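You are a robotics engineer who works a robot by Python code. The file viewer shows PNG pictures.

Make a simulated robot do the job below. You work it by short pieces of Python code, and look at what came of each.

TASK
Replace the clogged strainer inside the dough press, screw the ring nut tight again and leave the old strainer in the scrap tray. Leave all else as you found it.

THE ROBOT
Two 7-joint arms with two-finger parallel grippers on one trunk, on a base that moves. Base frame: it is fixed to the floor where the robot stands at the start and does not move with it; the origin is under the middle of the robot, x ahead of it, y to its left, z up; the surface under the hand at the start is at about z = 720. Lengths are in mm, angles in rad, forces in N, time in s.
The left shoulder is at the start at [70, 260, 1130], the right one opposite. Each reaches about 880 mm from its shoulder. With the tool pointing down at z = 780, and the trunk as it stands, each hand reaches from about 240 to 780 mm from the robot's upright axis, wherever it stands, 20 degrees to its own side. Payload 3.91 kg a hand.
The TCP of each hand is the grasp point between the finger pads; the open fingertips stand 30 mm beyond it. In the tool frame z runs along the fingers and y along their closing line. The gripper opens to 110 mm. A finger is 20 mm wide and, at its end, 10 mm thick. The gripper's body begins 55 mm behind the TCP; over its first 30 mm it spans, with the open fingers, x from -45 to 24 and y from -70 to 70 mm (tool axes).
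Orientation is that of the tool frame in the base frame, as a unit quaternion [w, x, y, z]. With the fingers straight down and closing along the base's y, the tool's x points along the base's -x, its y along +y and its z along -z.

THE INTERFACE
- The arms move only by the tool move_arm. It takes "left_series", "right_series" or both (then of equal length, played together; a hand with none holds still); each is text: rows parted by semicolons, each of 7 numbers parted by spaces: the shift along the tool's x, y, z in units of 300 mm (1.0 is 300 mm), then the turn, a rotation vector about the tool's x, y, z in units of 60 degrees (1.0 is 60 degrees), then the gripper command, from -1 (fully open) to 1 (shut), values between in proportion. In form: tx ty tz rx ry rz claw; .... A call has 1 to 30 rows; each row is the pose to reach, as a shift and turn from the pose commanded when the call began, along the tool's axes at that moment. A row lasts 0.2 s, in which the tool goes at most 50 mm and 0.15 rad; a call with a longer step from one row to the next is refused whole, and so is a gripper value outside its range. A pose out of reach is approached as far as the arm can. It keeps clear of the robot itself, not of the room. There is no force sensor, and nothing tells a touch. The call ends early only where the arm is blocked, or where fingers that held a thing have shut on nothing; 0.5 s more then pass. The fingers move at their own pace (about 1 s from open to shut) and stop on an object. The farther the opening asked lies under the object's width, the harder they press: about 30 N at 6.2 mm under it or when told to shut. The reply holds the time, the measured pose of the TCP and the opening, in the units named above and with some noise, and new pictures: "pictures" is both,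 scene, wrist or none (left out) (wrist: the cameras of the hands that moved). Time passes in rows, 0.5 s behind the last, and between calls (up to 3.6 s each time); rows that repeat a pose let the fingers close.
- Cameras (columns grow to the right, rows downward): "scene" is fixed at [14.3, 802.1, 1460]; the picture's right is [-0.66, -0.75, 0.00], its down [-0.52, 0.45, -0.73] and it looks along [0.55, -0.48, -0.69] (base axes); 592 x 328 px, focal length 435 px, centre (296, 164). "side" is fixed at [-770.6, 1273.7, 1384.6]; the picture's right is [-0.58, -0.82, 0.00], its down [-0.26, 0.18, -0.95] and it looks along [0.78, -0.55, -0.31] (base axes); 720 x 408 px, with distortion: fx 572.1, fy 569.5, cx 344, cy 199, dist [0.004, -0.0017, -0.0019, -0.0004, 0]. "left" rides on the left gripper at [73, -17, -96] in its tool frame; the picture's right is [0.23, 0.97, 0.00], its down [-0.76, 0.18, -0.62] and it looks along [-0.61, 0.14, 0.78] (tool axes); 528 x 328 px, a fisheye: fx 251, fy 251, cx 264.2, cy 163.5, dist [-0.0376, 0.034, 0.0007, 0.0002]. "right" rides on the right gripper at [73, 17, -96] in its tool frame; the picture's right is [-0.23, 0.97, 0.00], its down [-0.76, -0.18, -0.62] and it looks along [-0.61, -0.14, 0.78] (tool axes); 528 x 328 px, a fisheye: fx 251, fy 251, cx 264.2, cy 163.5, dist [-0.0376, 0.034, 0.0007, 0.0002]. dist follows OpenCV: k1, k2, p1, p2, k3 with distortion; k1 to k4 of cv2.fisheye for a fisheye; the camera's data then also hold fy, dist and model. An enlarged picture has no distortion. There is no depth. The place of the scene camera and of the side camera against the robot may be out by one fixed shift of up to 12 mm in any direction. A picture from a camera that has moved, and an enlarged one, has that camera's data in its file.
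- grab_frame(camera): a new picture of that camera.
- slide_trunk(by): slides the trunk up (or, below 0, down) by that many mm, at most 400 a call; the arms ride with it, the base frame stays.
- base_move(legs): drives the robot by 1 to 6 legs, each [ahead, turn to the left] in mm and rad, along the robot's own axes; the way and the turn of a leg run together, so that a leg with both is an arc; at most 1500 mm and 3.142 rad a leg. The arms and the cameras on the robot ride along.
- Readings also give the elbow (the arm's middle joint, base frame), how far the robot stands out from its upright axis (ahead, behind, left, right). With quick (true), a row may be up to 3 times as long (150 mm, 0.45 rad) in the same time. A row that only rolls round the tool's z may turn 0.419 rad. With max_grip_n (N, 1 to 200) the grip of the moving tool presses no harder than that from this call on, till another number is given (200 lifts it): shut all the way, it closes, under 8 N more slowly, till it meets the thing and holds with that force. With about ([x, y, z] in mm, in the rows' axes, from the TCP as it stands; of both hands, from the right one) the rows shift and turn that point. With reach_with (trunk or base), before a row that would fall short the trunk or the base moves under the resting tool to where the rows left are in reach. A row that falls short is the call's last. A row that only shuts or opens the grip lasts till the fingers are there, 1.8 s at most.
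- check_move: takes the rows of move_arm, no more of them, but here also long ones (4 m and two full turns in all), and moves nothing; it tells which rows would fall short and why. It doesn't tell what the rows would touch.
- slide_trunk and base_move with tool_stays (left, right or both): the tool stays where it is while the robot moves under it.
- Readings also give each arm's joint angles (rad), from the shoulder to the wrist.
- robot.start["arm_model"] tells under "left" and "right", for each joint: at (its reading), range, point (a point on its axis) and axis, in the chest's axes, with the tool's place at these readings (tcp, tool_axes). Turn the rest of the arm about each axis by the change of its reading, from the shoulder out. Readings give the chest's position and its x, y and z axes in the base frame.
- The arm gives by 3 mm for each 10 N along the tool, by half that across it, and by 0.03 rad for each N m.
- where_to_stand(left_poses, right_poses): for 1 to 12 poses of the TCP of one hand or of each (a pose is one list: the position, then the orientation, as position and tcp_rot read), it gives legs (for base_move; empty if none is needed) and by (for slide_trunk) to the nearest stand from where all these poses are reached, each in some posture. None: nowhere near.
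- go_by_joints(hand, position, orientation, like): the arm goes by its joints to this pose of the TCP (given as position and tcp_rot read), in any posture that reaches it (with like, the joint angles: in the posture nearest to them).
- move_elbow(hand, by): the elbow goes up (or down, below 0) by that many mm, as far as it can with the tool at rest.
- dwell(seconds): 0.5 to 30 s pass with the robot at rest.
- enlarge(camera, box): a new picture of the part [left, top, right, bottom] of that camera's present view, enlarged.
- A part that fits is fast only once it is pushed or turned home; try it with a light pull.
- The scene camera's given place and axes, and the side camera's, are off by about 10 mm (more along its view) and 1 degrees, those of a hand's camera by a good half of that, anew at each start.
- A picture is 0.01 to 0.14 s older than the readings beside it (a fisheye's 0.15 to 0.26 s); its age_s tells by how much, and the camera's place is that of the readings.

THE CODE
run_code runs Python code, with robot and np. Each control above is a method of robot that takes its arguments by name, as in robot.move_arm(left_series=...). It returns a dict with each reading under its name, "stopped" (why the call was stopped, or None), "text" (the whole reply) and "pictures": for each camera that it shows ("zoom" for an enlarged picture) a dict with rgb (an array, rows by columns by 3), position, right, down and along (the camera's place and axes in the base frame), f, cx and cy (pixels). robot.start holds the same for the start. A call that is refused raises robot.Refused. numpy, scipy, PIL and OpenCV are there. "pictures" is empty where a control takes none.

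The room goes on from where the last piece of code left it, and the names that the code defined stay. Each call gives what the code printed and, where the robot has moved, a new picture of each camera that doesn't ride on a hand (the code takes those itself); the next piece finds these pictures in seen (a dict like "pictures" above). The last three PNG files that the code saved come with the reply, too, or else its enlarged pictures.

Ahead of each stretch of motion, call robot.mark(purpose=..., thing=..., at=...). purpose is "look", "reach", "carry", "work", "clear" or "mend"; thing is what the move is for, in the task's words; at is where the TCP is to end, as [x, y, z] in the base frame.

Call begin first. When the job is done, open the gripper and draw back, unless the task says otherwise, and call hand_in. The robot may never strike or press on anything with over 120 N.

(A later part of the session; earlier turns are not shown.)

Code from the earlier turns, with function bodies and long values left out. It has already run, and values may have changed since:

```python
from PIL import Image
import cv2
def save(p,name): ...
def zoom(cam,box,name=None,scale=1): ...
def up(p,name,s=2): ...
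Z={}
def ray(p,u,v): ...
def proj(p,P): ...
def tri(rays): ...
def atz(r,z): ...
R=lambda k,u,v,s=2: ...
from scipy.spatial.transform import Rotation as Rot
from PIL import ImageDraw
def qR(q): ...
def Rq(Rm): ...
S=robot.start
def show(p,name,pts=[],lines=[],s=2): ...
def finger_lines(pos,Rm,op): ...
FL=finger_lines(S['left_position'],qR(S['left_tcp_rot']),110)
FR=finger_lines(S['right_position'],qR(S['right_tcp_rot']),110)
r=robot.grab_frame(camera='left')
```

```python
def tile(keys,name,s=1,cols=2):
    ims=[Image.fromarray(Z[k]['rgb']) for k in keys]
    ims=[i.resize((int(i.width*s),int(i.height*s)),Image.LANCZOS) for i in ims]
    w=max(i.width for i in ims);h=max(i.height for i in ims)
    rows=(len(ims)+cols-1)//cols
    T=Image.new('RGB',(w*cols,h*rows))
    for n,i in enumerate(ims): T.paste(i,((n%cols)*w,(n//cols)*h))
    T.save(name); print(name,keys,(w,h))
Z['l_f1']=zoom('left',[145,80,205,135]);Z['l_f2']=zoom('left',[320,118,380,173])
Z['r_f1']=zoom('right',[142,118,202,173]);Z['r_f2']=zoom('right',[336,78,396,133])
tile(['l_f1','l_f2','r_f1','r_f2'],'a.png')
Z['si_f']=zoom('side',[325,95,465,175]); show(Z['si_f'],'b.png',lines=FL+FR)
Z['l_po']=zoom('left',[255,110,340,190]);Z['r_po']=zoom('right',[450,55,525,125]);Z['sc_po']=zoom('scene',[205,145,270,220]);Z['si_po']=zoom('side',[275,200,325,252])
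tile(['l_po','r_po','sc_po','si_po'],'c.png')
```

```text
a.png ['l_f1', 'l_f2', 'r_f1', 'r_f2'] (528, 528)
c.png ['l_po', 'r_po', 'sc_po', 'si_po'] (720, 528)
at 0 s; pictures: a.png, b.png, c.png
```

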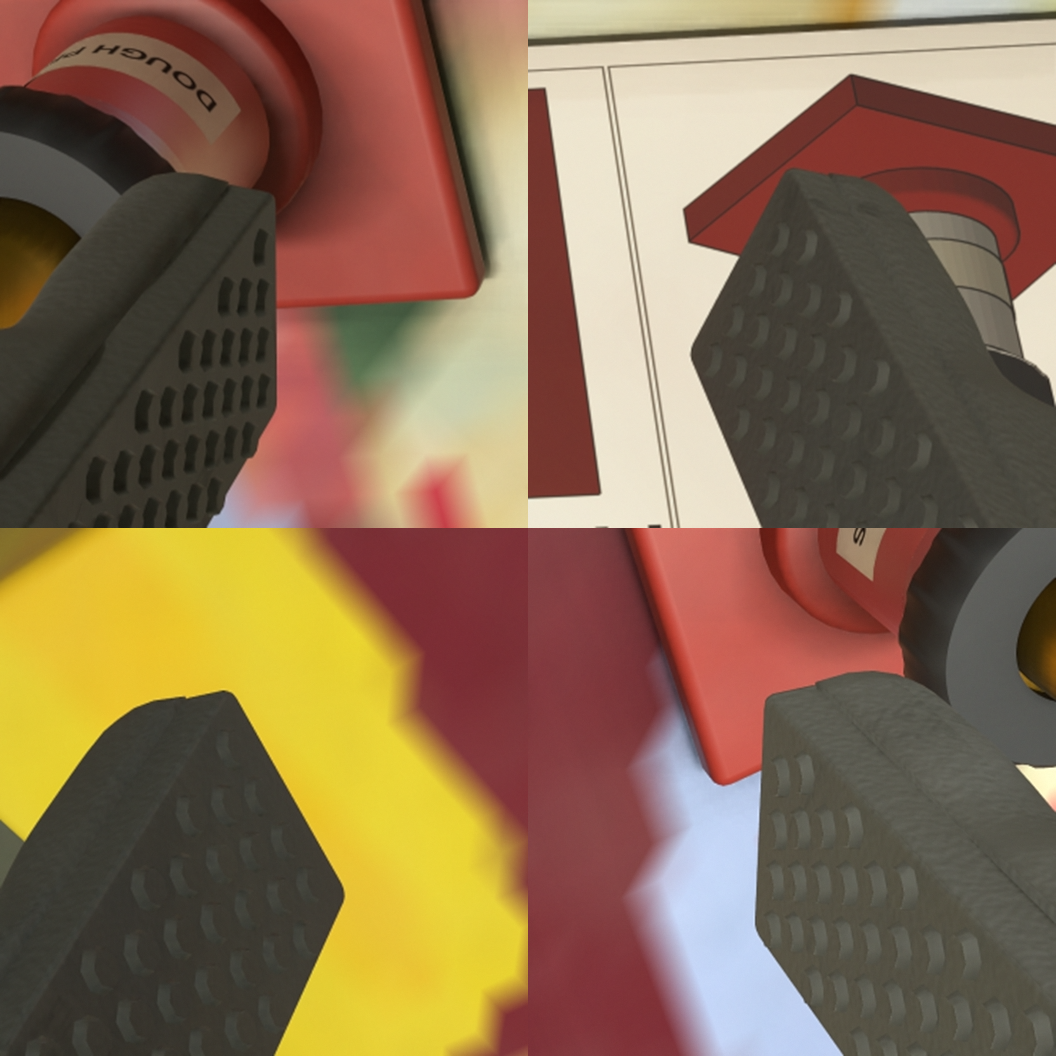

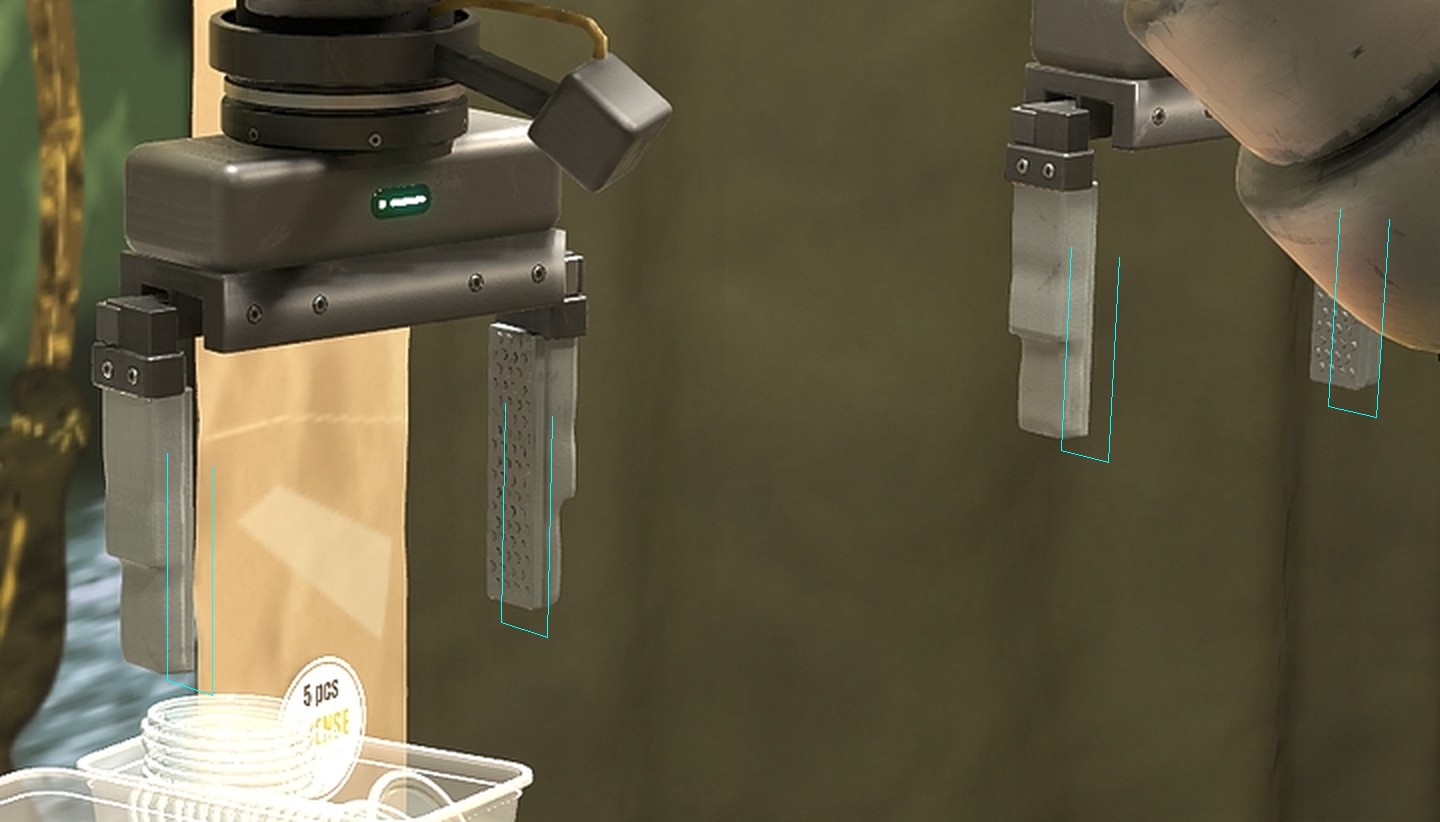

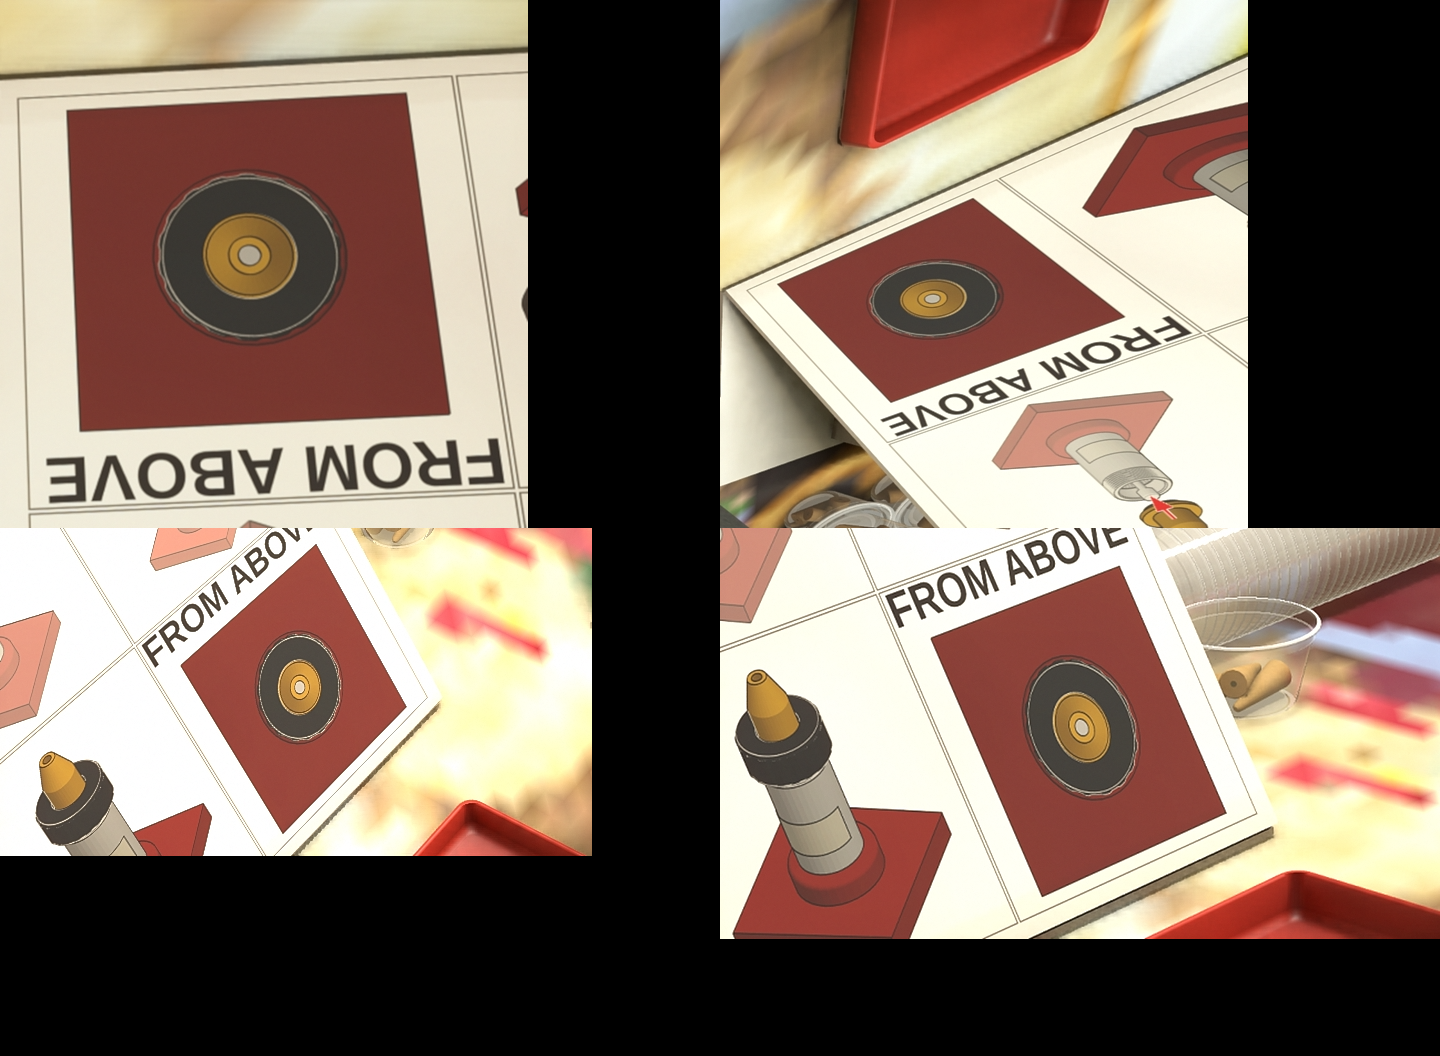

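```python
from scipy.optimize import least_squares
CAMS=['scene','side','left','right']
def camof(k): return {'sc':'scene','si':'side','l':'left','r':'right'}[k.split('_')[0]]
for k in Z: Z[k]['cam']=camof(k)
def camR(p):
    M=np.stack([p['right'],p['down'],p['along']],1); U,_,V=np.linalg.svd(M); return U@V
# nominal mounts (tool frame)
def mount(h):
    sg=-1 if h=='left' else 1
    pos=np.array([72.8,17.0*sg,-96.2]); al=np.array([-0.6065,-0.1414*sg,0.7824]); al/=np.linalg.norm(al)
    rt=np.array([-0.2272*sg,0.9739,0]); rt-=al*(al@rt); rt/=np.linalg.norm(rt)
    return pos,np.stack([rt,np.cross(al,rt),al],1)
def toolpose(p):
    mp,mR=mount(p['cam']); Rt=camR(p)@mR.T; return p['position']-Rt@mp,Rt
print(toolpose(Z['l_f']),toolpose(Z['r_f']))
CAL={c:np.zeros(6) for c in CAMS}
def cor(p,cal=None):
    c=(cal or CAL)[p['cam']]; R0=camR(p); R1=R0@Rot.from_rotvec(c[3:]).as_matrix()
    q=dict(p); q['position']=p['position']+R0@c[:3]; q['right'],q['down'],q['along']=R1.T; return q
OBS=[] # (view, point name or fixed xyz, u, v, sigma px)
def ob(k,n,u,v,sig=1.0,s=1,off=(0,0)): OBS.append((k,n,(u-off[0])/s,(v-off[1])/s,sig))
for k,off,L in [('sc_po',(0,528),[(180.5,665),(317,544),(406.5,706.5),(283,834),(299.5,687.5)]),
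                ('si_po',(720,528),[(931,638),(1120,566),(1226.5,813),(1042,896.5),(1081.5,728)]),
                ('l_po',(0,0),[(450.5,414.5),(80,431.5),(67,110.5),(406,93),(249.5,255.5)]),
                ('r_po',(720,0),[(1125,317),(891.5,402.5),(777,284.5),(973.5,198.5),(932.5,299)])]:
    for n,(u,v) in zip(['TL','TR','BR','BL','PC'],L): ob(k,n,u,v,1,1,off)
pl,Rl=toolpose(Z['l_f']); pr,Rr=toolpose(Z['r_f'])
fl=lambda x,y: pl+Rl@np.array([x,y,30.]); fr=lambda x,y: pr+Rr@np.array([x,y,30.])
ob('l_f1',fl(10,-55),275,195,3);ob('l_f1',fl(-10,-55),276,413,3)
ob('l_f2',fl(10,55),789,168,3,1,(528,0));ob('l_f2',fl(-10,55),690,354,3,1,(528,0))
ob('r_f1',fr(10,-55),230,690,3,1,(0,528));ob('r_f1',fr(-10,-55),345,895,3,1,(0,528))
ob('r_f2',fr(10,55),765,696,3,1,(528,528));ob('r_f2',fr(-10,55),755,928,3,1,(528,528))
ob('sc_str',fl(-10,-55),766,281,2.5,2);ob('sc_str',fl(10,-55),910,375,2.5,2)
ob('si_f',fl(-10,-55),486,597,1.2,2);ob('si_f',fl(10,-55),535,610,1.5,2)
ob('si_f',fr(-10,-55),1310,381,1.2,2);ob('si_f',fr(10,-55),1359,391,1.5,2)
ob('sc_press','tip',586,104,.7,2);ob('si_press','tip',723,114,.7,2);ob('r_press','tip',695,828,.7,2);ob('sc_str','tip',672,627,1,2)
ob('r_str','knob',550,659,1.5,2);ob('sc_str','knob',519,222,1.5,2)
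ob('r_str','disc',523,531,1.5,2);ob('sc_str','disc',508,368,1.5,2)
ob('l_press','lab0',670,617,1,2);ob('si_press','lab0',684,518,1,2);ob('sc_press','lab0',546,401,1.5,2)
ob('l_press','lab1',637,656,1.5,2);ob('si_press','lab1',683,443,1,2);ob('sc_press','lab1',546,348,1.5,2)
PT={}
def BA(verbose=True):
    names=sorted({n for _,n,*_ in OBS if isinstance(n,str)})
    for n in names:
        if n not in PT: PT[n]=tri([ray(cor(Z[k]),u,v) for k,m,u,v,_ in OBS if isinstance(m,str) and m==n])[0]
    x0=np.concatenate([CAL[c] for c in CAMS]+[PT[n] for n in names])
    pri={'scene':[10,10,16,.015,.015,.015],'side':[10,10,16,.015,.015,.015],'left':[4,4,8,.008,.008,.008],'right':[4,4,8,.008,.008,.008]}
    def f(x):
        cal={c:x[6*i:6*i+6] for i,c in enumerate(CAMS)}; P={n:x[24+3*i:27+3*i] for i,n in enumerate(names)}
        cs={k:cor(Z[k],cal) for k in {o[0] for o in OBS}}
        r=[(proj(cs[k],P[n] if isinstance(n,str) else n)-[u,v])/sg for k,n,u,v,sg in OBS]
        return np.concatenate(r+[cal[c]/pri[c] for c in CAMS])
    s=least_squares(f,x0,x_scale=np.concatenate([[1,1,1,.002,.002,.002]*4,np.ones(3*len(names))]),loss='soft_l1',f_scale=2)
    x=s.x; sd=np.sqrt(np.diag(np.linalg.inv(s.jac.T@s.jac)))
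    for i,c in enumerate(CAMS): CAL[c]=x[6*i:6*i+6]; print(c,CAL[c][:3],np.degrees(CAL[c][3:]),'sd',sd[6*i:6*i+3],np.degrees(sd[6*i+3:6*i+6]))
    for i,n in enumerate(names): PT[n]=x[24+3*i:27+3*i]; print(n,PT[n],sd[24+3*i:27+3*i])
    r=s.fun[:2*len(OBS)].reshape(-1,2); print('rms',np.sqrt((r**2).mean()))
    for o,e in zip(OBS,r):
        if np.abs(e).max()>1.8: print('  big',o[0],o[1],e)
BA()
```

```text
(array([ 433.19,  373.91, 1035.91]), array([[-1., -0.,  0.],
       [-0.,  1.,  0.],
       [-0.,  0., -1.]])) (array([ 455.4 ,   38.61, 1050.48]), array([[-1., -0., -0.],
       [-0.,  1.,  0.],
       [ 0.,  0., -1.]]))
scene [-5.    2.93 -7.11] [-0.27 -0.01 -0.67] sd [2.96 2.87 3.31] [0.22 0.22 0.16]
side [-3.13  4.49 -0.09] [-0.04  0.23  0.41] sd [5.6  6.08 6.75] [0.22 0.21 0.17]
left [ 0.51  0.97 -3.52] [-0.29  0.03  0.31] sd [0.64 0.69 0.34] [0.25 0.21 0.12]
right [-0.66 -0.23 13.77] [-0.31  0.11  0.07] sd [0.38 0.61 0.3 ] [0.25 0.13 0.09]
BL [551.13 512.18 735.79] [1.48 1.31 1.64]
BR [579.91 413.18 735.79] [1.53 1.11 1.63]
PC [590.24 470.04 780.24] [1.41 1.16 1.52]
TL [600.33 526.66 825.07] [1.34 1.26 1.44]
TR [628.88 427.69 825.33] [1.39 1.03 1.43]
disc [713.48  66.93 729.1 ] [2.43 0.88 2.65]
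knob [713.43  66.82 755.65] [2.33 0.84 2.49]
lab0 [526.51 240.67 762.37] [1.51 1.09 1.54]
lab1 [527.36 240.41 781.75] [1.5  1.1  1.48]
tip [537.63 221.09 859.73] [0.86 0.56 0.86]
rms 0.5826508398564162
  big r_f2 [ 465.35   93.63 1020.51] [-0.39  2.69]
at 0 s; pictures: none, as the robot has not moved
```

```python
C=lambda k:cor(Z[k])
R=lambda k,u,v,s=2: ray(C(k),u/s,v/s)
AX=PT['tip'][:2].copy()
def rad(r,ax):
    o,d=r; t=((ax-o[:2])@d[:2])/(d[:2]@d[:2]); P=o+t*d; n=np.array([d[1],-d[0]])/np.linalg.norm(d[:2]); return round(float((P[:2]-ax)@n),2),round(float(P[2]),1)
def front(r,ax,rr):
    o,d=r; a=d[:2]@d[:2]; b=2*(o[:2]-ax)@d[:2]; c=(o[:2]-ax)@(o[:2]-ax)-rr*rr; t=(-b-np.sqrt(b*b-4*a*c))/(2*a); return o+t*d
for n,(u,v) in dict(nutL=(605,280),nutR=(837,280),barL=(630,450),barR=(808,400),nozL=(667,200),nozR=(776,200),shL=(667,176),colL=(598,570),colR=(837,570),tipL=(697,113),tipR=(749,113)).items(): print(n,rad(R('si_press',u,v),AX))
print('nut top',front(R('si_press',720,270),AX,26.5),'nut bottom',front(R('si_press',720,345),AX,27),'collar top',front(R('si_press',720,564),AX,21.5),'plate top',front(R('si_press',720,628),AX,29))
SA=PT['knob'][:2]
for n,(u,v) in dict(kL=(477,250),kR=(558,250),dL=(400,368),dR=(616,368),sL=(494,330),sR=(532,330)).items(): print(n,rad(R('sc_str',u,v),SA))
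print('knob bottom',front(R('sc_str',515,297),SA,6),'disc top',front(R('sc_str',507,431),SA,16.3),'disc bottom',front(R('sc_str',506,446),SA,16.3))
print('wood tray rim',[atz(R('r_f',u,v),736) for u,v in [(412,402),(634,290),(735,538),(553,601)]])
print('scrap rim',[atz(R('l_f',u,v),745) for u,v in [(553,180),(727,170),(700,337),(556,346)]])
print('table edge',[atz(R('l_f',u,v),720) for u,v in [(10,122),(600,80)]],[atz(R('r_f',u,v),720) for u,v in [(320,355),(850,25)]])
print('plate',[atz(R('l_press',u,v),732) for u,v in [(262,345),(803,305),(925,820)]])
print('cup',atz(R('l_f',362,548),760))
def circ(c,z,r,n=48):
    a=np.linspace(0,2*np.pi,n+1); return np.stack([c[0]+r*np.cos(a),c[1]+r*np.sin(a),np.full(n+1,z)],1)
zoom('left',[250,185,340,220],'a.png',2)
zoom('scene',[190,85,232,155],'b.png',2)
zoom('right',[495,120,528,175],'c.png',2)
```

```text
nutL (-28.43, 816.9)
nutR (28.49, 817.7)
barL (-21.89, 772.5)
barR (21.9, 786.3)
nozL (-13.41, 837.7)
nozR (13.23, 838.1)
shL (-13.48, 843.9)
colL (-29.58, 740.7)
colR (29.84, 741.7)
tipL (-6.34, 860.1)
tipR (6.32, 860.2)
nut top [517.15 237.91 828.6 ] nut bottom [516.61 238.03 809.59] collar top [520.44 234.   750.74] plate top [514.47 238.55 736.8 ]
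kL (-6.05, 750.2)
kR (6.08, 751.2)
dL (-16.43, 727.8)
dR (16.3, 730.5)
sL (-2.6, 735.8)
sR (3.14, 736.3)
knob bottom [709.18  71.05 746.35] disc top [701.86  78.3  729.09] disc bottom [701.85  78.28 726.3 ]
wood tray rim [array([570.08, -89.61, 736.  ]), array([526.82,  81.44, 736.  ]), array([759.17, 138.97, 736.  ]), array([800.17, -34.42, 736.  ])]
scrap rim [array([411.93, 400.98, 745.  ]), array([384.86, 496.42, 745.  ]), array([479.14, 523.29, 745.  ]), array([506.83, 430.42, 745.  ])]
table edge [array([457.43,  88.82, 720.  ]), array([362.04, 415.85, 720.  ])] [array([ 526.37, -146.85,  720.  ]), array([420.43, 214.34, 720.  ])]
plate [array([502.27, 153.78, 732.  ]), array([470.92, 257.97, 732.  ]), array([576.34, 287.82, 732.  ])]
cup [706.04 318.34 760.  ]
at 0 s; pictures: a.png, b.png, c.png
```

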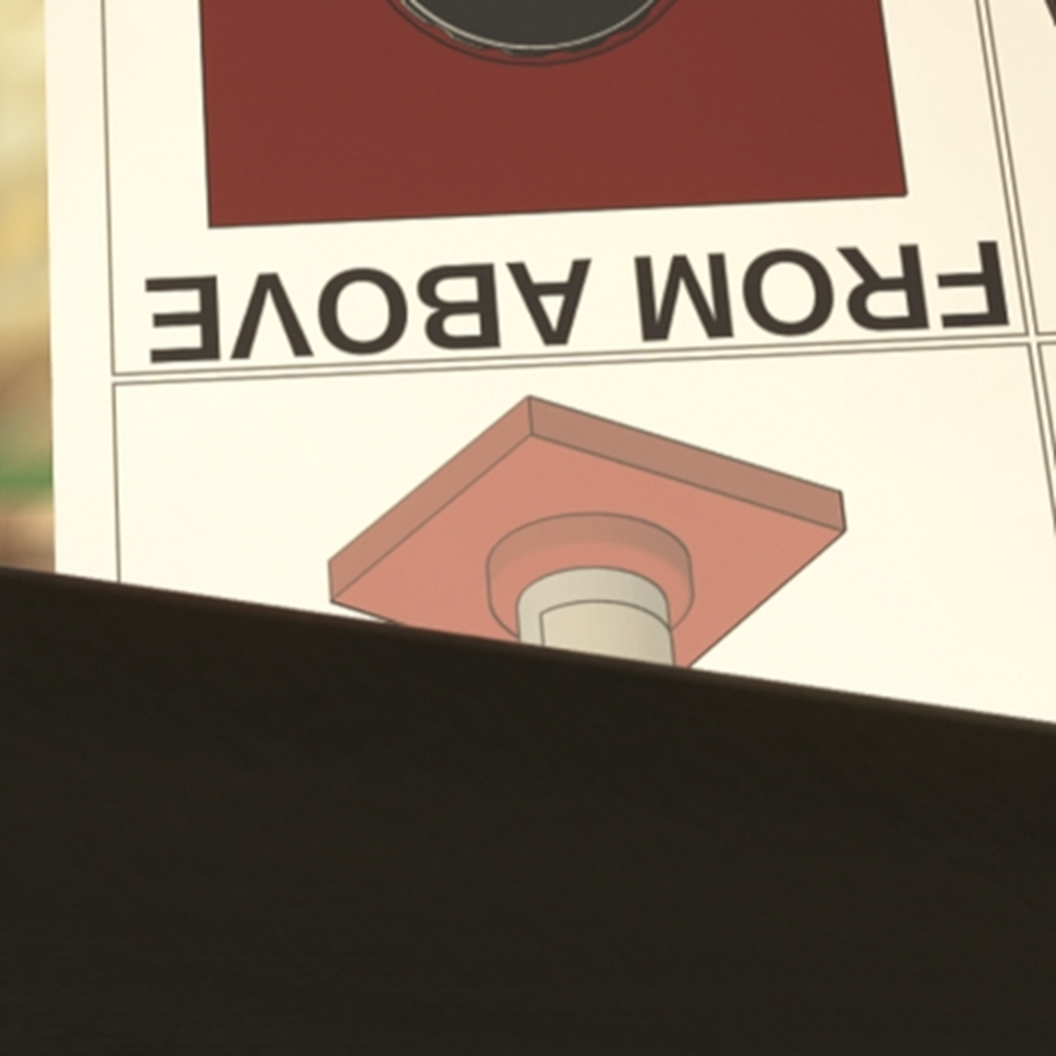

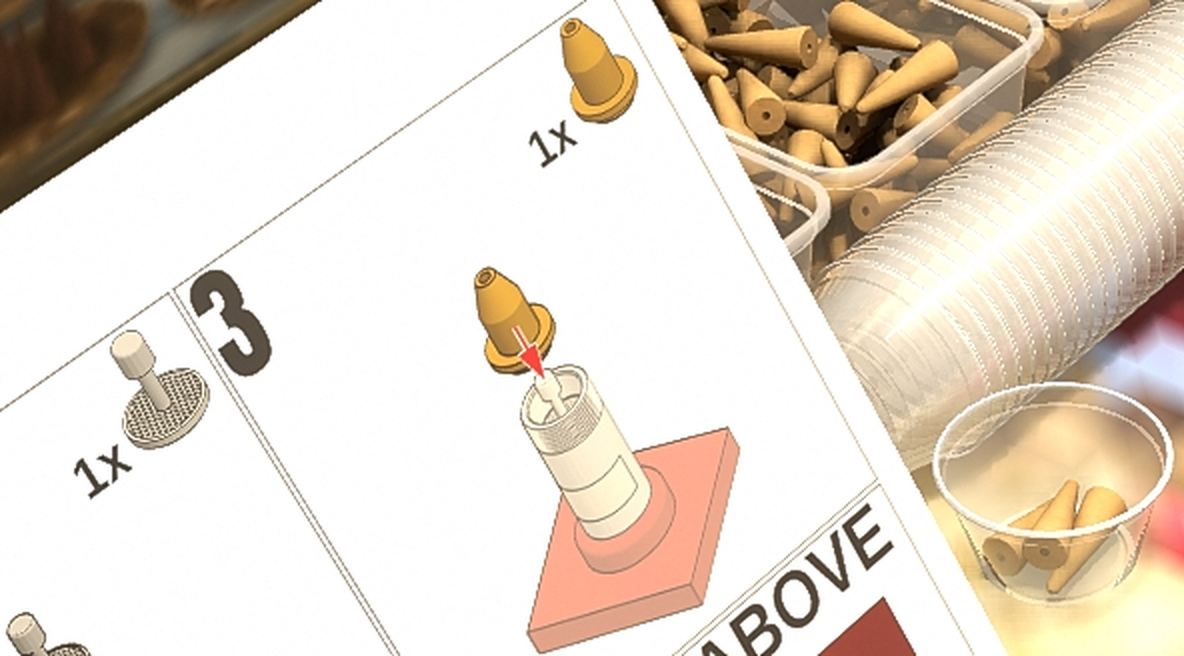

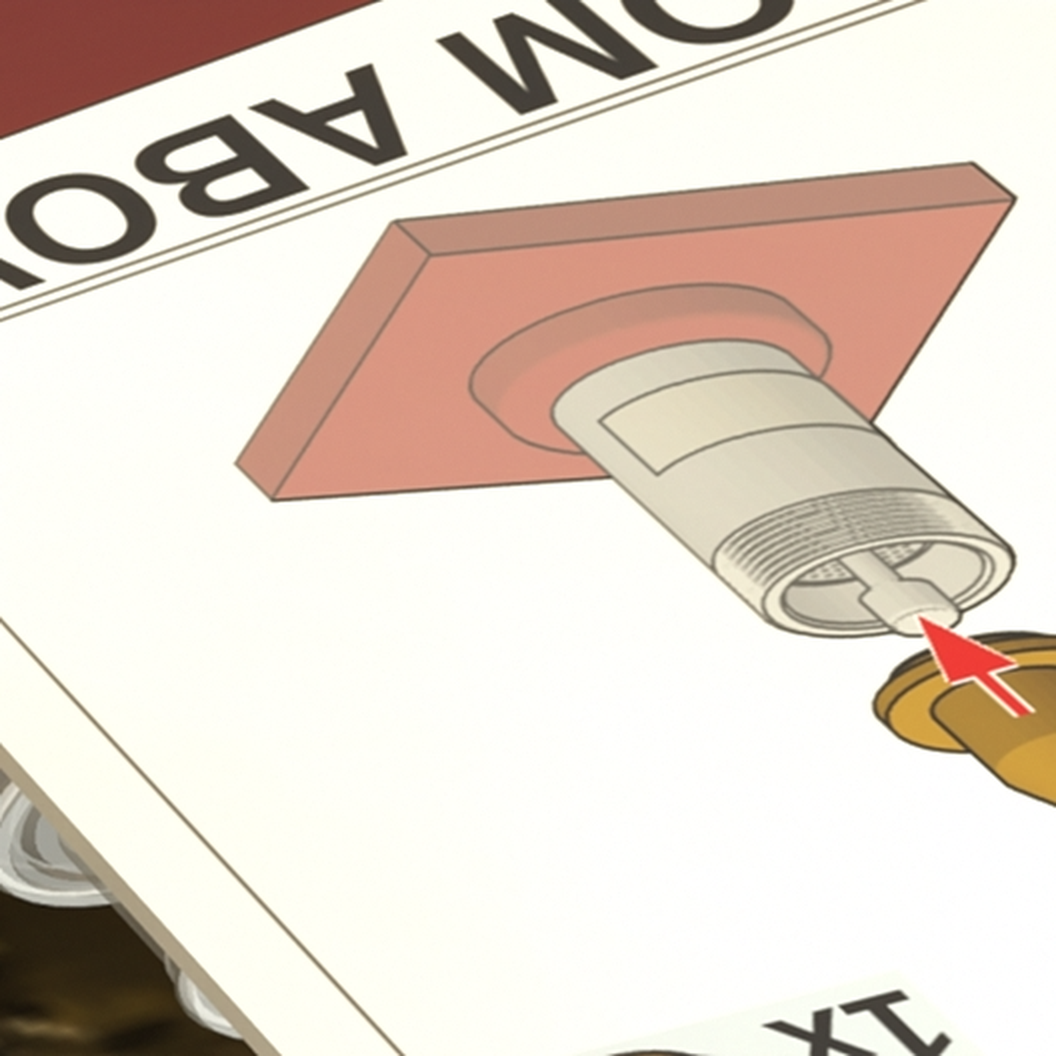

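```python
AM=robot.start['arm_model']
def FK(h,q,chest=np.array([0.5,0.5,1129.6]),CR=np.eye(3)):
    m=AM[h]; Rm=np.eye(3); t=np.zeros(3); pts=[]
    for i in range(7):
        p=np.array(m['point'][i]); a=np.array(m['axis'][i]); a=a/np.linalg.norm(a)
        pts.append(Rm@p+t)
        Ri=Rot.from_rotvec(a*(q[i]-m['at'][i])).as_matrix()
        t=t+Rm@(p-Ri@p); Rm=Rm@Ri
    return chest+CR@(Rm@np.array(m['tcp'])+t),CR@Rm@np.array(m['tool_axes']).T,chest+np.array(pts)@CR.T
def IK(h,P,Rt,q0,chest=np.array([0.5,0.5,1129.6]),CR=np.eye(3),w=1.0):
    rg=np.array(AM[h]['range']); q0=np.clip(q0,rg[:,0]+1e-3,rg[:,1]-1e-3)
    def f(q):
        p,Rm,_=FK(h,q,chest,CR); return np.concatenate([p-P,300*Rot.from_matrix(Rm.T@Rt).as_rotvec(),w*(q-q0)])
    s=least_squares(f,q0,bounds=(rg[:,0],rg[:,1])); return s.x,np.linalg.norm(s.fun[:6])
def Rdown(az):
    a=np.radians(az); x=np.array([np.cos(a),np.sin(a),0]); z=np.array([0,0,-1.]); return np.stack([x,np.cross(z,x),z],1)
def Rside(az,tilt=0):
    a=np.radians(az);t=np.radians(tilt); z=np.array([np.cos(a)*np.cos(t),np.sin(a)*np.cos(t),-np.sin(t)]); y=np.array([np.sin(a),-np.cos(a),0]); return np.stack([np.cross(y,z),y,z],1)
rng=np.random.default_rng(0)
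for dx in (0,70):
  ch=np.array([dx+.5,.5,1129.6])
  for az in (35,50,65):
    Rt=Rside(az); P=np.array([*AX,787])-10*Rt[:,2]
    rg=np.array(AM['right']['range']); out=[]
    for n in range(12):
        q,e=IK('right',P,Rt,rg.mean(1)+rng.normal(size=7)*(rg[:,1]-rg[:,0])*.25*(n>0),ch)
        if e<1: out.append((np.min(np.minimum(q-rg[:,0],rg[:,1]-q)),q))
    out.sort(key=lambda a:-a[0])
    for m,q in out[:3]: print(dx,az,round(m,2),q,'elbow',FK('right',q,ch)[2][3],'j5',FK('right',q,ch)[2][4])
LP=[[*AX,841]+Rq(Rdown(180)),[713.5,67,775]+Rq(Rdown(90)),[630,30,758]+Rq(Rdown(180)),[446,463,775]+Rq(Rdown(90))]
Rt=Rside(50)
print(robot.where_to_stand(left_poses=[[float(a) for a in p] for p in LP],right_poses=[[float(a) for a in list(np.array([*AX,787])-10*Rt[:,2])+Rq(Rt)]])['text'])
for dx in (0,70):
  ch=np.array([dx+.5,.5,1129.6])
  for p in LP:
    q,e=IK('left',np.array(p[:3]),qR(p[3:]),np.array(S['left_joint angles'])*[1,1,1,1,1,1,0.7],ch); print(dx,p[:3],q,round(e,1),FK('left',q,ch)[2][3])
```

```text
0 35 0.24 [ 0.62 -0.16 -1.59  1.21  0.81 -0.36 -2.59] elbow [ 282.54 -168.56  828.21] j5 [322.74  52.89 763.44]
0 35 0.23 [ 0.53 -0.17 -1.44  1.23  0.73 -0.29 -2.71] elbow [ 259.7  -165.73  814.19] j5 [318.11  56.13 767.08]
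0 35 0.23 [ 0.52 -0.17 -1.43  1.23  0.72 -0.28 -2.72] elbow [ 257.01 -165.18  812.75] j5 [317.67  56.46 767.5 ]
0 50 0.36 [ 0.7  -0.04 -1.58  1.29  0.53 -0.22 -2.43] elbow [ 313.82 -214.68  841.72] j5 [368.81   2.77 774.31]
0 50 0.36 [ 0.78 -0.04 -1.72  1.27  0.62 -0.27 -2.32] elbow [ 332.51 -213.34  858.86] j5 [372.62   0.82 772.98]
0 50 0.31 [ 0.97 -0.1  -2.07  1.23  0.82 -0.43 -2.05] elbow [ 370.1  -196.78  905.19] j5 [385.85  -4.67 772.16]
0 65 0.42 [ 0.79  0.02 -1.57  1.24  0.3   0.03 -2.29] elbow [ 340.92 -237.25  864.13] j5 [418.9 -29.8 788.4]
0 65 0.41 [ 0.89  0.01 -1.77  1.23  0.46 -0.02 -2.14] elbow [ 361.52 -233.63  887.27] j5 [421.34 -30.96 786.3 ]
0 65 0.41 [ 0.89  0.01 -1.77  1.23  0.46 -0.02 -2.13] elbow [ 361.7  -233.58  887.5 ] j5 [421.37 -30.98 786.29]
70 35 0.24 [ 0.61 -0.16 -1.82  1.35  1.07 -0.49 -2.67] elbow [ 345.12 -169.63  822.81] j5 [327.29  53.59 754.2 ]
70 35 0.24 [ 0.61 -0.16 -1.82  1.35  1.07 -0.49 -2.67] elbow [ 345.61 -169.54  823.16] j5 [327.43  53.52 754.13]
70 35 0.17 [ 0.46 -0.15 -1.58  1.39  0.91 -0.35 -2.83] elbow [ 303.88 -172.94  798.08] j5 [318.8   57.91 761.53]
70 50 0.39 [ 0.61 -0.01 -1.64  1.47  0.65 -0.31 -2.59] elbow [ 354.57 -224.64  818.04] j5 [370.93   3.33 766.95]
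70 50 0.35 [ 0.55 -0.01 -1.55  1.48  0.59 -0.28 -2.65] elbow [ 339.46 -224.63  808.17] j5 [368.82   4.26 768.17]
70 50 0.34 [ 0.55 -0.01 -1.55  1.48  0.58 -0.28 -2.66] elbow [ 337.93 -224.54  807.24] j5 [368.63   4.35 768.28]
70 65 0.47 [ 0.69  0.07 -1.58  1.47  0.34 -0.11 -2.44] elbow [ 381.3  -255.59  836.12] j5 [425.39 -32.37 780.64]
70 65 0.47 [ 0.67  0.07 -1.54  1.47  0.31 -0.1  -2.47] elbow [ 375.9  -255.5   831.78] j5 [424.97 -32.23 780.87]
70 65 0.44 [ 0.87  0.04 -1.89  1.44  0.59 -0.18 -2.23] elbow [ 423.82 -246.16  877.31] j5 [430.98 -34.03 778.3 ]
legs: [[0.0, -0.785], [106.1, 0.0], [0.0, 0.785]]
by: -100.0
0 [np.float64(537.6300202878334), np.float64(221.08806220703846), 841] [-1.15  2.57  0.85  1.91 -0.9   0.16  2.85] 56.5 [ 380.15  446.96 1245.34]
0 [713.5, 67, 775] [-1.15  2.57  0.82  1.78 -0.62  0.14  1.22] 253.9 [ 380.12  447.46 1244.6 ]
0 [630, 30, 758] [-1.15  2.57  0.83  1.94 -0.61  0.08  2.89] 247.6 [ 380.13  447.34 1244.77]
0 [446, 463, 775] [-1.07  2.35  0.25  1.87 -0.58  0.09  0.88] 0.0 [ 321.95  525.44 1232.7 ]
70 [np.float64(537.6300202878334), np.float64(221.08806220703846), 841] [-1.15  2.57  0.86  2.1  -0.93  0.07  3.  ] 34.5 [ 450.16  446.76 1245.64]
70 [713.5, 67, 775] [-1.15  2.57  0.83  1.88 -0.65  0.11  1.28] 221.6 [ 450.13  447.34 1244.78]
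70 [630, 30, 758] [-1.15  2.57  0.83  2.05 -0.63  0.04  2.96] 224.1 [ 450.14  447.28 1244.87]
70 [446, 463, 775] [-0.99  2.19  0.22  2.08 -0.67 -0.08  0.86] 0.0 [ 344.79  565.37 1226.47]
at 0 s; pictures: scene, side
```

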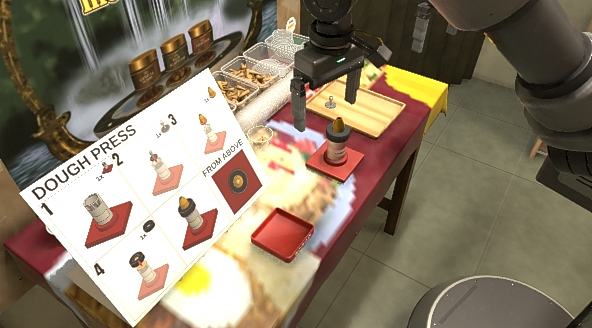

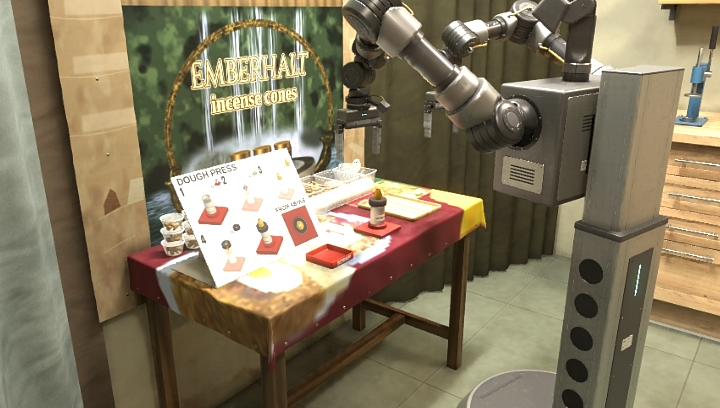

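```python
def best(h,P,Rt,ch,CR=np.eye(3),q0=None,free7=False):
    rg=np.array(AM[h]['range']); mid=rg.mean(1); hw=(rg[:,1]-rg[:,0])/2
    def f(q):
        p,Rm,_=FK(h,q,ch,CR)
        e=Rot.from_matrix(Rm.T@Rt).as_rotvec() if not free7 else Rm[:,2]-Rt[:,2]
        return np.concatenate([p-P,300*e,2*((q-mid)/hw)**3])
    s=least_squares(f,q0,bounds=(rg[:,0],rg[:,1])); q=s.x
    return q,np.linalg.norm(s.fun[:6]),np.min(np.minimum(q-rg[:,0],rg[:,1]-q))
for dx,hd,dz in [(0,0,0),(0,0,-100),(0,0,-180),(80,0,0),(80,0,-100),(100,0,-150),(100,-.15,-100)]:
    ch=np.array([dx+.5,dx*hd/2,1129.6+dz]); CR=Rot.from_euler('z',hd).as_matrix(); print('---',dx,hd,dz)
    for p in LP+[[*AX,920]+Rq(Rdown(0))]:
        q,e,m=best('left',np.array(p[:3]),qR(p[3:]),ch,CR,np.array([1.5,.4,-1.3,1.3,-.5,.8,0]),True); print(np.array(p[:3]),q,round(e,1),round(m,2),FK('left',q,ch,CR)[2][3],'az0',round(np.degrees(np.arctan2(*FK('left',q,ch,CR)[1][1::-1,0]))))
    Rt=Rside(55);q,e,m=best('right',np.array([*AX,787])-10*Rt[:,2],Rt,ch,CR,np.array([.7,0,-1.6,1.3,.5,-.2,-2.4])); print('R',q,round(e,1),round(m,2),FK('right',q,ch,CR)[2][3])
```

```text
--- 0 0 0
[537.63 221.09 841.  ] [ 1.83  0.45 -2.11  1.73 -1.11  0.16  0.14] 0.0 0.35 [ 415.43  400.17 1203.23] az0 26
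[713.5  67.  775. ] [ 1.51 -0.27 -2.57  0.39 -0.91  0.81 -1.52] 26.7 0.0 [ 428.35  142.45 1082.81] az0 -55
[630  30 758] [ 1.53 -0.21 -2.18  0.69 -1.13  0.42 -0.61] 0.1 0.19 [ 433.81  155.06 1097.11] az0 -3
[446 463 775] [ 1.64  1.1  -2.01  1.81 -1.19 -0.06  0.32] 0.0 0.27 [ 266.73  584.88 1129.56] az0 69
[537.63 221.09 920.  ] [ 2.02  0.44 -2.15  1.77 -1.13  0.32  0.08] 0.0 0.34 [ 395.98  397.91 1267.86] az0 21
R [ 0.8  -0.02 -1.71  1.27  0.54 -0.19 -2.28] 0.0 0.39 [ 339.53 -223.6   864.29]
--- 0 0 -100
[537.63 221.09 841.  ] [ 2.07  0.44 -2.16  1.77 -1.13  0.37  0.05] 0.0 0.33 [ 389.33  396.4  1183.94] az0 19
[713.5  67.  775. ] [ 1.7  -0.27 -2.57  0.48 -1.    0.93 -1.4 ] 19.4 0.0 [ 430.88  142.61 1050.18] az0 -47
[630  30 758] [ 1.76 -0.17 -2.2   0.92 -1.13  0.54 -0.55] 0.0 0.24 [ 436.14  172.85 1082.48] az0 -7
[446 463 775] [ 2.04  1.1  -2.21  1.92 -1.3   0.12  0.4 ] 0.0 0.17 [ 253.02  585.08 1100.89] az0 68
[537.63 221.09 920.  ] [ 2.25  0.41 -2.19  1.74 -1.15  0.55 -0.09] 0.0 0.31 [ 360.35  385.97 1239.9 ] az0 13
R [ 0.97  0.04 -1.68  1.55  0.48 -0.44 -2.24] 0.0 0.44 [ 381.71 -243.64  812.89]
--- 0 0 -180
[537.63 221.09 841.  ] [ 2.25  0.4  -2.19  1.74 -1.15  0.56 -0.09] 0.0 0.31 [ 359.95  385.78 1160.55] az0 13
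[713.5  67.  775. ] [ 1.85 -0.26 -2.57  0.55 -1.05  1.02 -1.5 ] 22.5 0.0 [ 424.62  145.54 1024.39] az0 -52
[630  30 758] [ 1.94 -0.17 -2.26  0.97 -1.12  0.71 -0.55] 0.0 0.23 [ 421.48  170.75 1063.38] az0 -10
[446 463 775] [ 2.32  1.04 -2.34  1.94 -1.36  0.3   0.42] 0.0 0.11 [ 238.24  575.58 1077.52] az0 69
[537.63 221.09 920.  ] [ 2.42  0.34 -2.26  1.64 -1.18  0.76 -0.23] 0.0 0.29 [ 327.14  364.07 1209.29] az0 10
R [ 1.12  0.05 -1.64  1.7   0.38 -0.61 -2.14] 0.0 0.45 [ 411.57 -249.64  783.36]
--- 80 0 0
[537.63 221.09 841.  ] [ 1.85  0.52 -2.11  2.07 -1.11  0.04  0.4 ] 0.0 0.35 [ 482.58  425.49 1209.51] az0 28
[713.5  67.  775. ] [ 1.58 -0.09 -2.12  0.84 -1.15  0.36 -0.53] 0.0 0.31 [ 524.77  198.39 1116.12] az0 2
[630  30 758] [ 1.58 -0.03 -2.04  1.28 -1.12  0.14 -0.43] 0.0 0.35 [ 527.88  220.54 1120.8 ] az0 -12
[446 463 775] [ 1.59  1.28 -1.96  2.09 -1.24 -0.18  0.42] 0.0 0.22 [ 286.53  614.22 1120.22] az0 69
[537.63 221.09 920.  ] [ 2.06  0.53 -2.11  2.11 -1.12  0.22  0.42] 0.0 0.34 [ 458.16  426.87 1276.47] az0 27
R [ 0.71  0.02 -1.76  1.49  0.66 -0.31 -2.47] 0.0 0.42 [ 391.42 -235.63  837.25]
--- 80 0 -100
[537.63 221.09 841.  ] [ 2.12  0.53 -2.1   2.12 -1.13  0.28  0.42] 0.0 0.34 [ 449.81  426.94 1192.77] az0 27
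[713.5  67.  775. ] [ 1.81 -0.07 -2.19  1.02 -1.14  0.53 -0.5 ] 0.0 0.33 [ 519.69  208.28 1101.04] az0 -4
[630  30 758] [ 1.83 -0.02 -2.08  1.43 -1.1   0.33 -0.42] 0.0 0.37 [ 519.53  225.61 1111.53] az0 -18
[446 463 775] [ 2.11  1.28 -2.2   2.21 -1.4   0.05  0.51] 0.0 0.07 [ 272.14  615.87 1081.02] az0 69
[537.63 221.09 920.  ] [ 2.31  0.52 -2.1   2.08 -1.15  0.49  0.39] 0.0 0.32 [ 413.96  424.04 1248.21] az0 27
R [ 0.87  0.03 -1.75  1.76  0.65 -0.58 -2.48] 0.0 0.43 [ 437.15 -241.58  781.44]
--- 100 0 -150
[537.63 221.09 841.  ] [ 2.25  0.54 -2.08  2.18 -1.14  0.4   0.45] 0.0 0.33 [ 442.7   432.26 1180.43] az0 25
[713.5  67.  775. ] [ 1.94 -0.03 -2.18  1.19 -1.12  0.56 -0.47] 0.0 0.34 [ 529.06  223.63 1098.76] az0 -7
[630  30 758] [ 1.96  0.   -2.06  1.56 -1.08  0.39 -0.41] 0.0 0.38 [ 526.62  233.32 1108.29] az0 -22
[446 463 775] [ 2.43  1.29 -2.36  2.3  -1.47  0.19  0.57] 0.0 0.0 [ 268.17  618.08 1059.22] az0 70
[537.63 221.09 920.  ] [ 2.44  0.53 -2.08  2.1  -1.17  0.61  0.4 ] 0.0 0.3 [ 402.32  426.71 1229.79] az0 27
R [ 0.94  0.01 -1.74  1.9   0.7  -0.74 -2.53] 0.0 0.41 [ 472.07 -233.89  750.57]
--- 100 -0.15 -100
[537.63 221.09 841.  ] [ 2.19  0.76 -2.14  2.35 -1.18  0.23  0.53] 0.0 0.16 [ 489.83  441.08 1185.12] az0 25
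[713.5  67.  775. ] [ 1.87  0.24 -2.14  1.43 -1.12  0.35 -0.35] 0.0 0.35 [ 576.5   248.81 1122.31] az0 -7
[630  30 758] [ 1.86  0.22 -2.08  1.74 -1.09  0.21 -0.29] 0.0 0.38 [ 576.4   239.89 1123.21] az0 -21
[446 463 775] [-0.07  2.05 -0.44  2.34 -0.88  0.02  0.51] 0.0 0.17 [ 298.95  571.48 1189.3 ] az0 72
[537.63 221.09 920.  ] [ 2.4   0.75 -2.12  2.31 -1.22  0.47  0.51] 0.0 0.2 [ 451.71  444.25 1236.75] az0 26
R [ 0.84 -0.11 -1.76  1.67  0.55 -0.53 -2.45] 0.0 0.29 [ 412.96 -245.12  777.45]
at 0 s; pictures: none, as the robot has not moved
```

```python
n=np.cross(PT['TR']-PT['BL'],PT['TL']-PT['BR']); n/=np.linalg.norm(n)
sc=dict(robot.start['pictures']['scene']); sc['cam']='scene'; scc=cor(sc)
for u,v in [(208,68),(19,193),(270,184),(133,327)]:
    o,d=ray(scc,u,v); print('poster corner',o+d*((PT['PC']-o)@n)/(d@n))
ch=np.array([90.5,.5,1129.6])
qL,e,m=best('left',np.array([*AX,960]),Rdown(0),ch,np.eye(3),np.array([2.06,.53,-2.11,2.11,-1.12,.22,0]),True); qL[6]=-2.8
p,Rm,_=FK('left',qL,ch); print(qL,np.degrees(np.arctan2(Rm[1,0],Rm[0,0])))
q0=np.array(S['left_joint angles'])
for t in np.linspace(0,1,11):
    p,Rm,J=FK('left',q0+(qL-q0)*t,ch); print(round(t,1),p,Rm[:,2],J[3])
Rt=Rside(55)
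qRr,e,m=best('right',np.array([*AX,800])-110*Rt[:,2],Rt,ch,np.eye(3),np.array([.7,0,-1.6,1.3,.5,-.2,-2.4])); print(qRr,e,m)
q0=np.array(S['right_joint angles'])
for t in np.linspace(0,1,11):
    p,Rm,J=FK('right',q0+(qRr-q0)*t,ch); print(round(t,1),p,Rm[:,2],Rm[:,0],J[3])
print(np.degrees(Rot.from_matrix(Rdown(180).T@Rt).as_rotvec()))
```

```text
poster corner [723.72 430.99 985.34]
poster corner [607.31 832.57 984.58]
poster corner [580.95 391.77 726.72]
poster corner [465.02 790.12 725.2 ]
[ 2.17  0.53 -2.09  2.15 -1.13  0.32 -2.8 ] -159.56836910434004
0.0 [ 523.3   373.95 1035.55] [ 0. -0. -1.] [ 319.45  490.43 1386.51]
0.1 [ 495.35  449.79 1044.38] [ 0.1  -0.09 -0.99] [ 238.81  548.32 1364.5 ]
0.2 [ 467.03  487.17 1021.11] [ 0.18 -0.22 -0.96] [ 179.9   593.65 1310.67]
0.3 [455.57 483.3  980.2 ] [ 0.22 -0.37 -0.9 ] [ 154.69  624.08 1238.75]
0.4 [463.84 443.28 941.14] [ 0.22 -0.53 -0.82] [ 167.39  638.27 1166.52]
0.5 [482.69 379.06 917.45] [ 0.15 -0.64 -0.75] [ 213.51  635.94 1111.57]
0.6 [499.6  306.8  911.26] [ 0.04 -0.69 -0.72] [ 281.08  617.89 1087.25]
0.7 [507.96 243.56 915.75] [-0.07 -0.65 -0.76] [ 353.72  585.8  1099.82]
0.8 [511.11 203.66 923.4 ] [-0.14 -0.51 -0.85] [ 414.45  541.98 1147.51]
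0.9 [518.75 195.74 934.47] [-0.12 -0.29 -0.95] [ 449.27  489.06 1221.42]
1.0 [537.61 221.01 960.  ] [-0. -0. -1.] [ 449.76  429.7  1307.89]
[ 0.56  0.24 -1.74  1.88  0.72 -0.34 -2.74] 0.01659095923728021 0.25957403490430453
0.0 [ 545.52   37.04 1050.74] [ 0. -0. -1.] [-1.  0. -0.] [ 465.02 -197.1  1347.33]
0.1 [536.48  76.32 995.3 ] [-0.11  0.19 -0.98] [-0.99 -0.07  0.1 ] [ 498.17 -209.39 1295.44]
0.2 [517.22 115.81 952.29] [-0.22  0.38 -0.9 ] [-0.98 -0.12  0.19] [ 522.12 -221.73 1238.42]
0.3 [493.96 152.31 923.42] [-0.3   0.57 -0.76] [-0.95 -0.13  0.28] [ 536.08 -234.12 1177.95]
0.4 [472.85 182.71 907.39] [-0.34  0.74 -0.58] [-0.92 -0.12  0.38] [ 539.57 -246.54 1115.86]
0.5 [458.72 204.25 900.16] [-0.31  0.87 -0.38] [-0.86 -0.09  0.5 ] [ 532.46 -258.97 1053.99]
0.6 [453.92 214.75 895.89] [-0.22  0.96 -0.19] [-0.77 -0.05  0.64] [ 514.93 -271.41  994.23]
0.7 [457.8  212.77 888.16] [-0.05  1.   -0.03] [-0.64 -0.01  0.77] [ 487.53 -283.83  938.36]
0.8 [466.72 197.77 871.41] [0.15 0.99 0.06] [-0.46  0.02  0.89] [ 451.09 -296.24  888.06]
0.9 [474.7  170.09 842.18] [0.37 0.92 0.07] [-0.24  0.02  0.97] [ 406.77 -308.61  844.81]
1.0 [474.55 130.98 800.  ] [ 0.57  0.82 -0.  ] [ 0. -0.  1.] [ 355.94 -320.93  809.88]
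[-94.15  49.01  94.15]
at 0 s; pictures: none, as the robot has not moved
```

```python
ch=np.array([90.5,.5,1129.6])
PL=np.array([505,310,1030.])
qL,e,m=best('left',PL,Rdown(0),ch,np.eye(3),np.array([2.2,.6,-2.11,2.11,-1.12,.4,0]),True); qL[6]=-0.6
p,Rm,_=FK('left',qL,ch); azL=np.degrees(np.arctan2(Rm[1,0],Rm[0,0])); print(qL,e,m,azL)
q0=np.array(S['left_joint angles']); low=1e9
for t in np.linspace(0,1,11):
    p,Rm,J=FK('left',q0+(qL-q0)*t,ch); tips=[p+Rm@np.array([0,y,30]) for y in (-65,65)]; low=min(low,min(a[2] for a in tips)); print(round(t,1),p,Rm[:,2])
print('lowest tip',low)
fl_=lambda a:[float(x) for x in a]
if low>900:
    robot.mark(purpose="reach",thing="dough press",at=[523,374,1035])
    r=robot.base_move(legs=[[90,0]]); print(r['text'])
```

```text
[ 2.43  0.77 -2.17  2.23 -1.24  0.49 -0.6 ] 0.01497561399432908 0.22252061490548947 -22.425585952014252
0.0 [ 523.3   373.95 1035.55] [ 0. -0. -1.]
0.1 [ 490.47  450.49 1054.06] [ 0.1  -0.07 -0.99]
0.2 [ 456.25  489.92 1040.1 ] [ 0.17 -0.19 -0.97]
0.3 [ 438.85  491.02 1007.09] [ 0.22 -0.34 -0.92]
0.4 [442.1  459.79 973.94] [ 0.22 -0.49 -0.84]
0.5 [457.83 407.98 954.07] [ 0.16 -0.61 -0.78]
0.6 [474.43 350.59 950.4 ] [ 0.06 -0.65 -0.75]
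0.7 [485.29 302.74 958.04] [-0.04 -0.61 -0.79]
0.8 [491.57 276.6  971.91] [-0.1  -0.48 -0.87]
0.9 [498.01 278.96 993.23] [-0.08 -0.27 -0.96]
1.0 [ 505.04  309.97 1030.  ] [-0. -0. -1.]
lowest tip 910.5519476080135
time: 1.8
left_position: [523.8, 374.3, 1037.0]
left_tcp_rot: [0.0, 0.0, 1.0, 0.001]
left_opening: 109.9
left_joint angles: [-0.463, 2.452, 0.466, 2.11, -0.977, 0.546, 2.698]
left_elbow: [320.6, 490.0, 1387.0]
right_position: [546.5, 36.8, 1051.0]
right_tcp_rot: [0.001, 0.0, 1.0, 0.0]
right_opening: 110.0
right_joint angles: [2.211, -0.087, -1.815, 1.609, -1.236, 0.625, -2.988]
right_elbow: [462.9, -197.6, 1349.7]
trunk travel left (down, up): [-640.0, 300.0]
robot x, y, heading: [91.7, 2.6, -0.003]
stands out: [502.0, 284.0, 571.0, 323.0]
chest position: [89.4, 0.3, 1131.1]
chest axes: [[1.0, 0.0, 0.001], [0.0, 1.0, 0.0], [-0.001, 0.0, 1.0]]
at 2 s; pictures: scene, side
```

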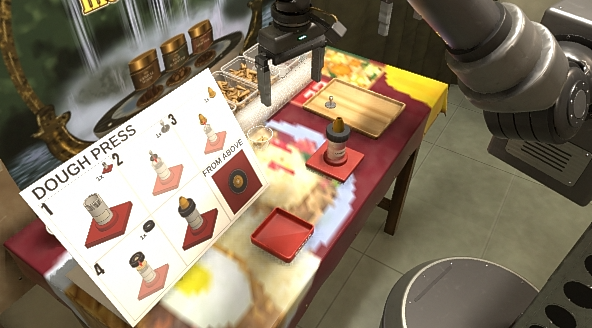

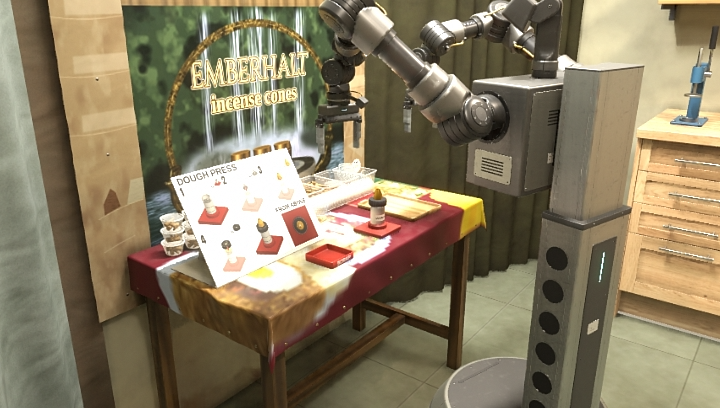

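```python
LAST=r
def fullproj(p,P):
    d=np.array(P,float)-p['position']; x,y,z=d@p['right'],d@p['down'],d@p['along']
    if p.get('model')=='fisheye':
        rr=np.hypot(x,y); th=np.arctan2(rr,z); k=p['dist']; td=th*(1+k[0]*th**2+k[1]*th**4+k[2]*th**6+k[3]*th**8)
        return np.array([p['cx']+p['f']*td*x/rr,p['cy']+p['fy']*td*y/rr])
    return proj(p,P)
def look(key,P,half=28):
    cam=camof(key); g=robot.grab_frame(camera=cam)['pictures'][cam]; g['cam']=cam
    u,v=fullproj(cor(g),P); H,W=g['rgb'].shape[:2]
    hx=half*(W/H if cam in('scene','side') else 1)
    u=np.clip(u,hx,W-hx); v=np.clip(v,half,H-half)
    z=robot.enlarge(camera=cam,box=[int(u-hx),int(v-half),int(u+hx),int(v+half)])['pictures']['zoom']; z['cam']=cam; Z[key]=z; return z
def tile2(keys,name,pts=[],lines=[],s=1,cols=2):
    ims=[]
    for k in keys:
        show(C(k),'/tmp/t.bmp',pts,lines,s); ims.append(Image.open('/tmp/t.bmp').copy())
    w=max(i.width for i in ims);h=max(i.height for i in ims); cols=min(cols,len(ims))
    T=Image.new('RGB',(w*cols,h*((len(ims)+cols-1)//cols)))
    for n,i in enumerate(ims): T.paste(i,((n%cols)*w,(n//cols)*h))
    T.save(name); print(name,keys,(w,h))
look('l_t1',PT['tip']);look('r_t1',PT['tip']);look('l_k1',PT['knob']);look('r_k1',PT['knob'])
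tile2(['l_t1','r_t1','l_k1','r_k1'],'a.png',pts=list(PT.values()))
look('l_p1',PT['PC'],42);look('r_p1',PT['PC'],30)
tile2(['l_p1','r_p1'],'b.png',pts=list(PT.values()))
print(toolpose(Z['l_t1']),toolpose(Z['l_k1'])[0],toolpose(Z['r_t1']))
```

```text
a.png ['l_t1', 'r_t1', 'l_k1', 'r_k1'] (528, 528)
b.png ['l_p1', 'r_p1'] (528, 528)
(array([ 525.65,  373.81, 1036.41]), array([[-1., -0.,  0.],
       [-0.,  1., -0.],
       [-0., -0., -1.]])) [ 525.65  373.81 1036.41] (array([ 545.87,   38.96, 1051.05]), array([[-1., -0.,  0.],
       [-0.,  1., -0.],
       [-0., -0., -1.]]))
at 2 s; pictures: a.png, b.png
```

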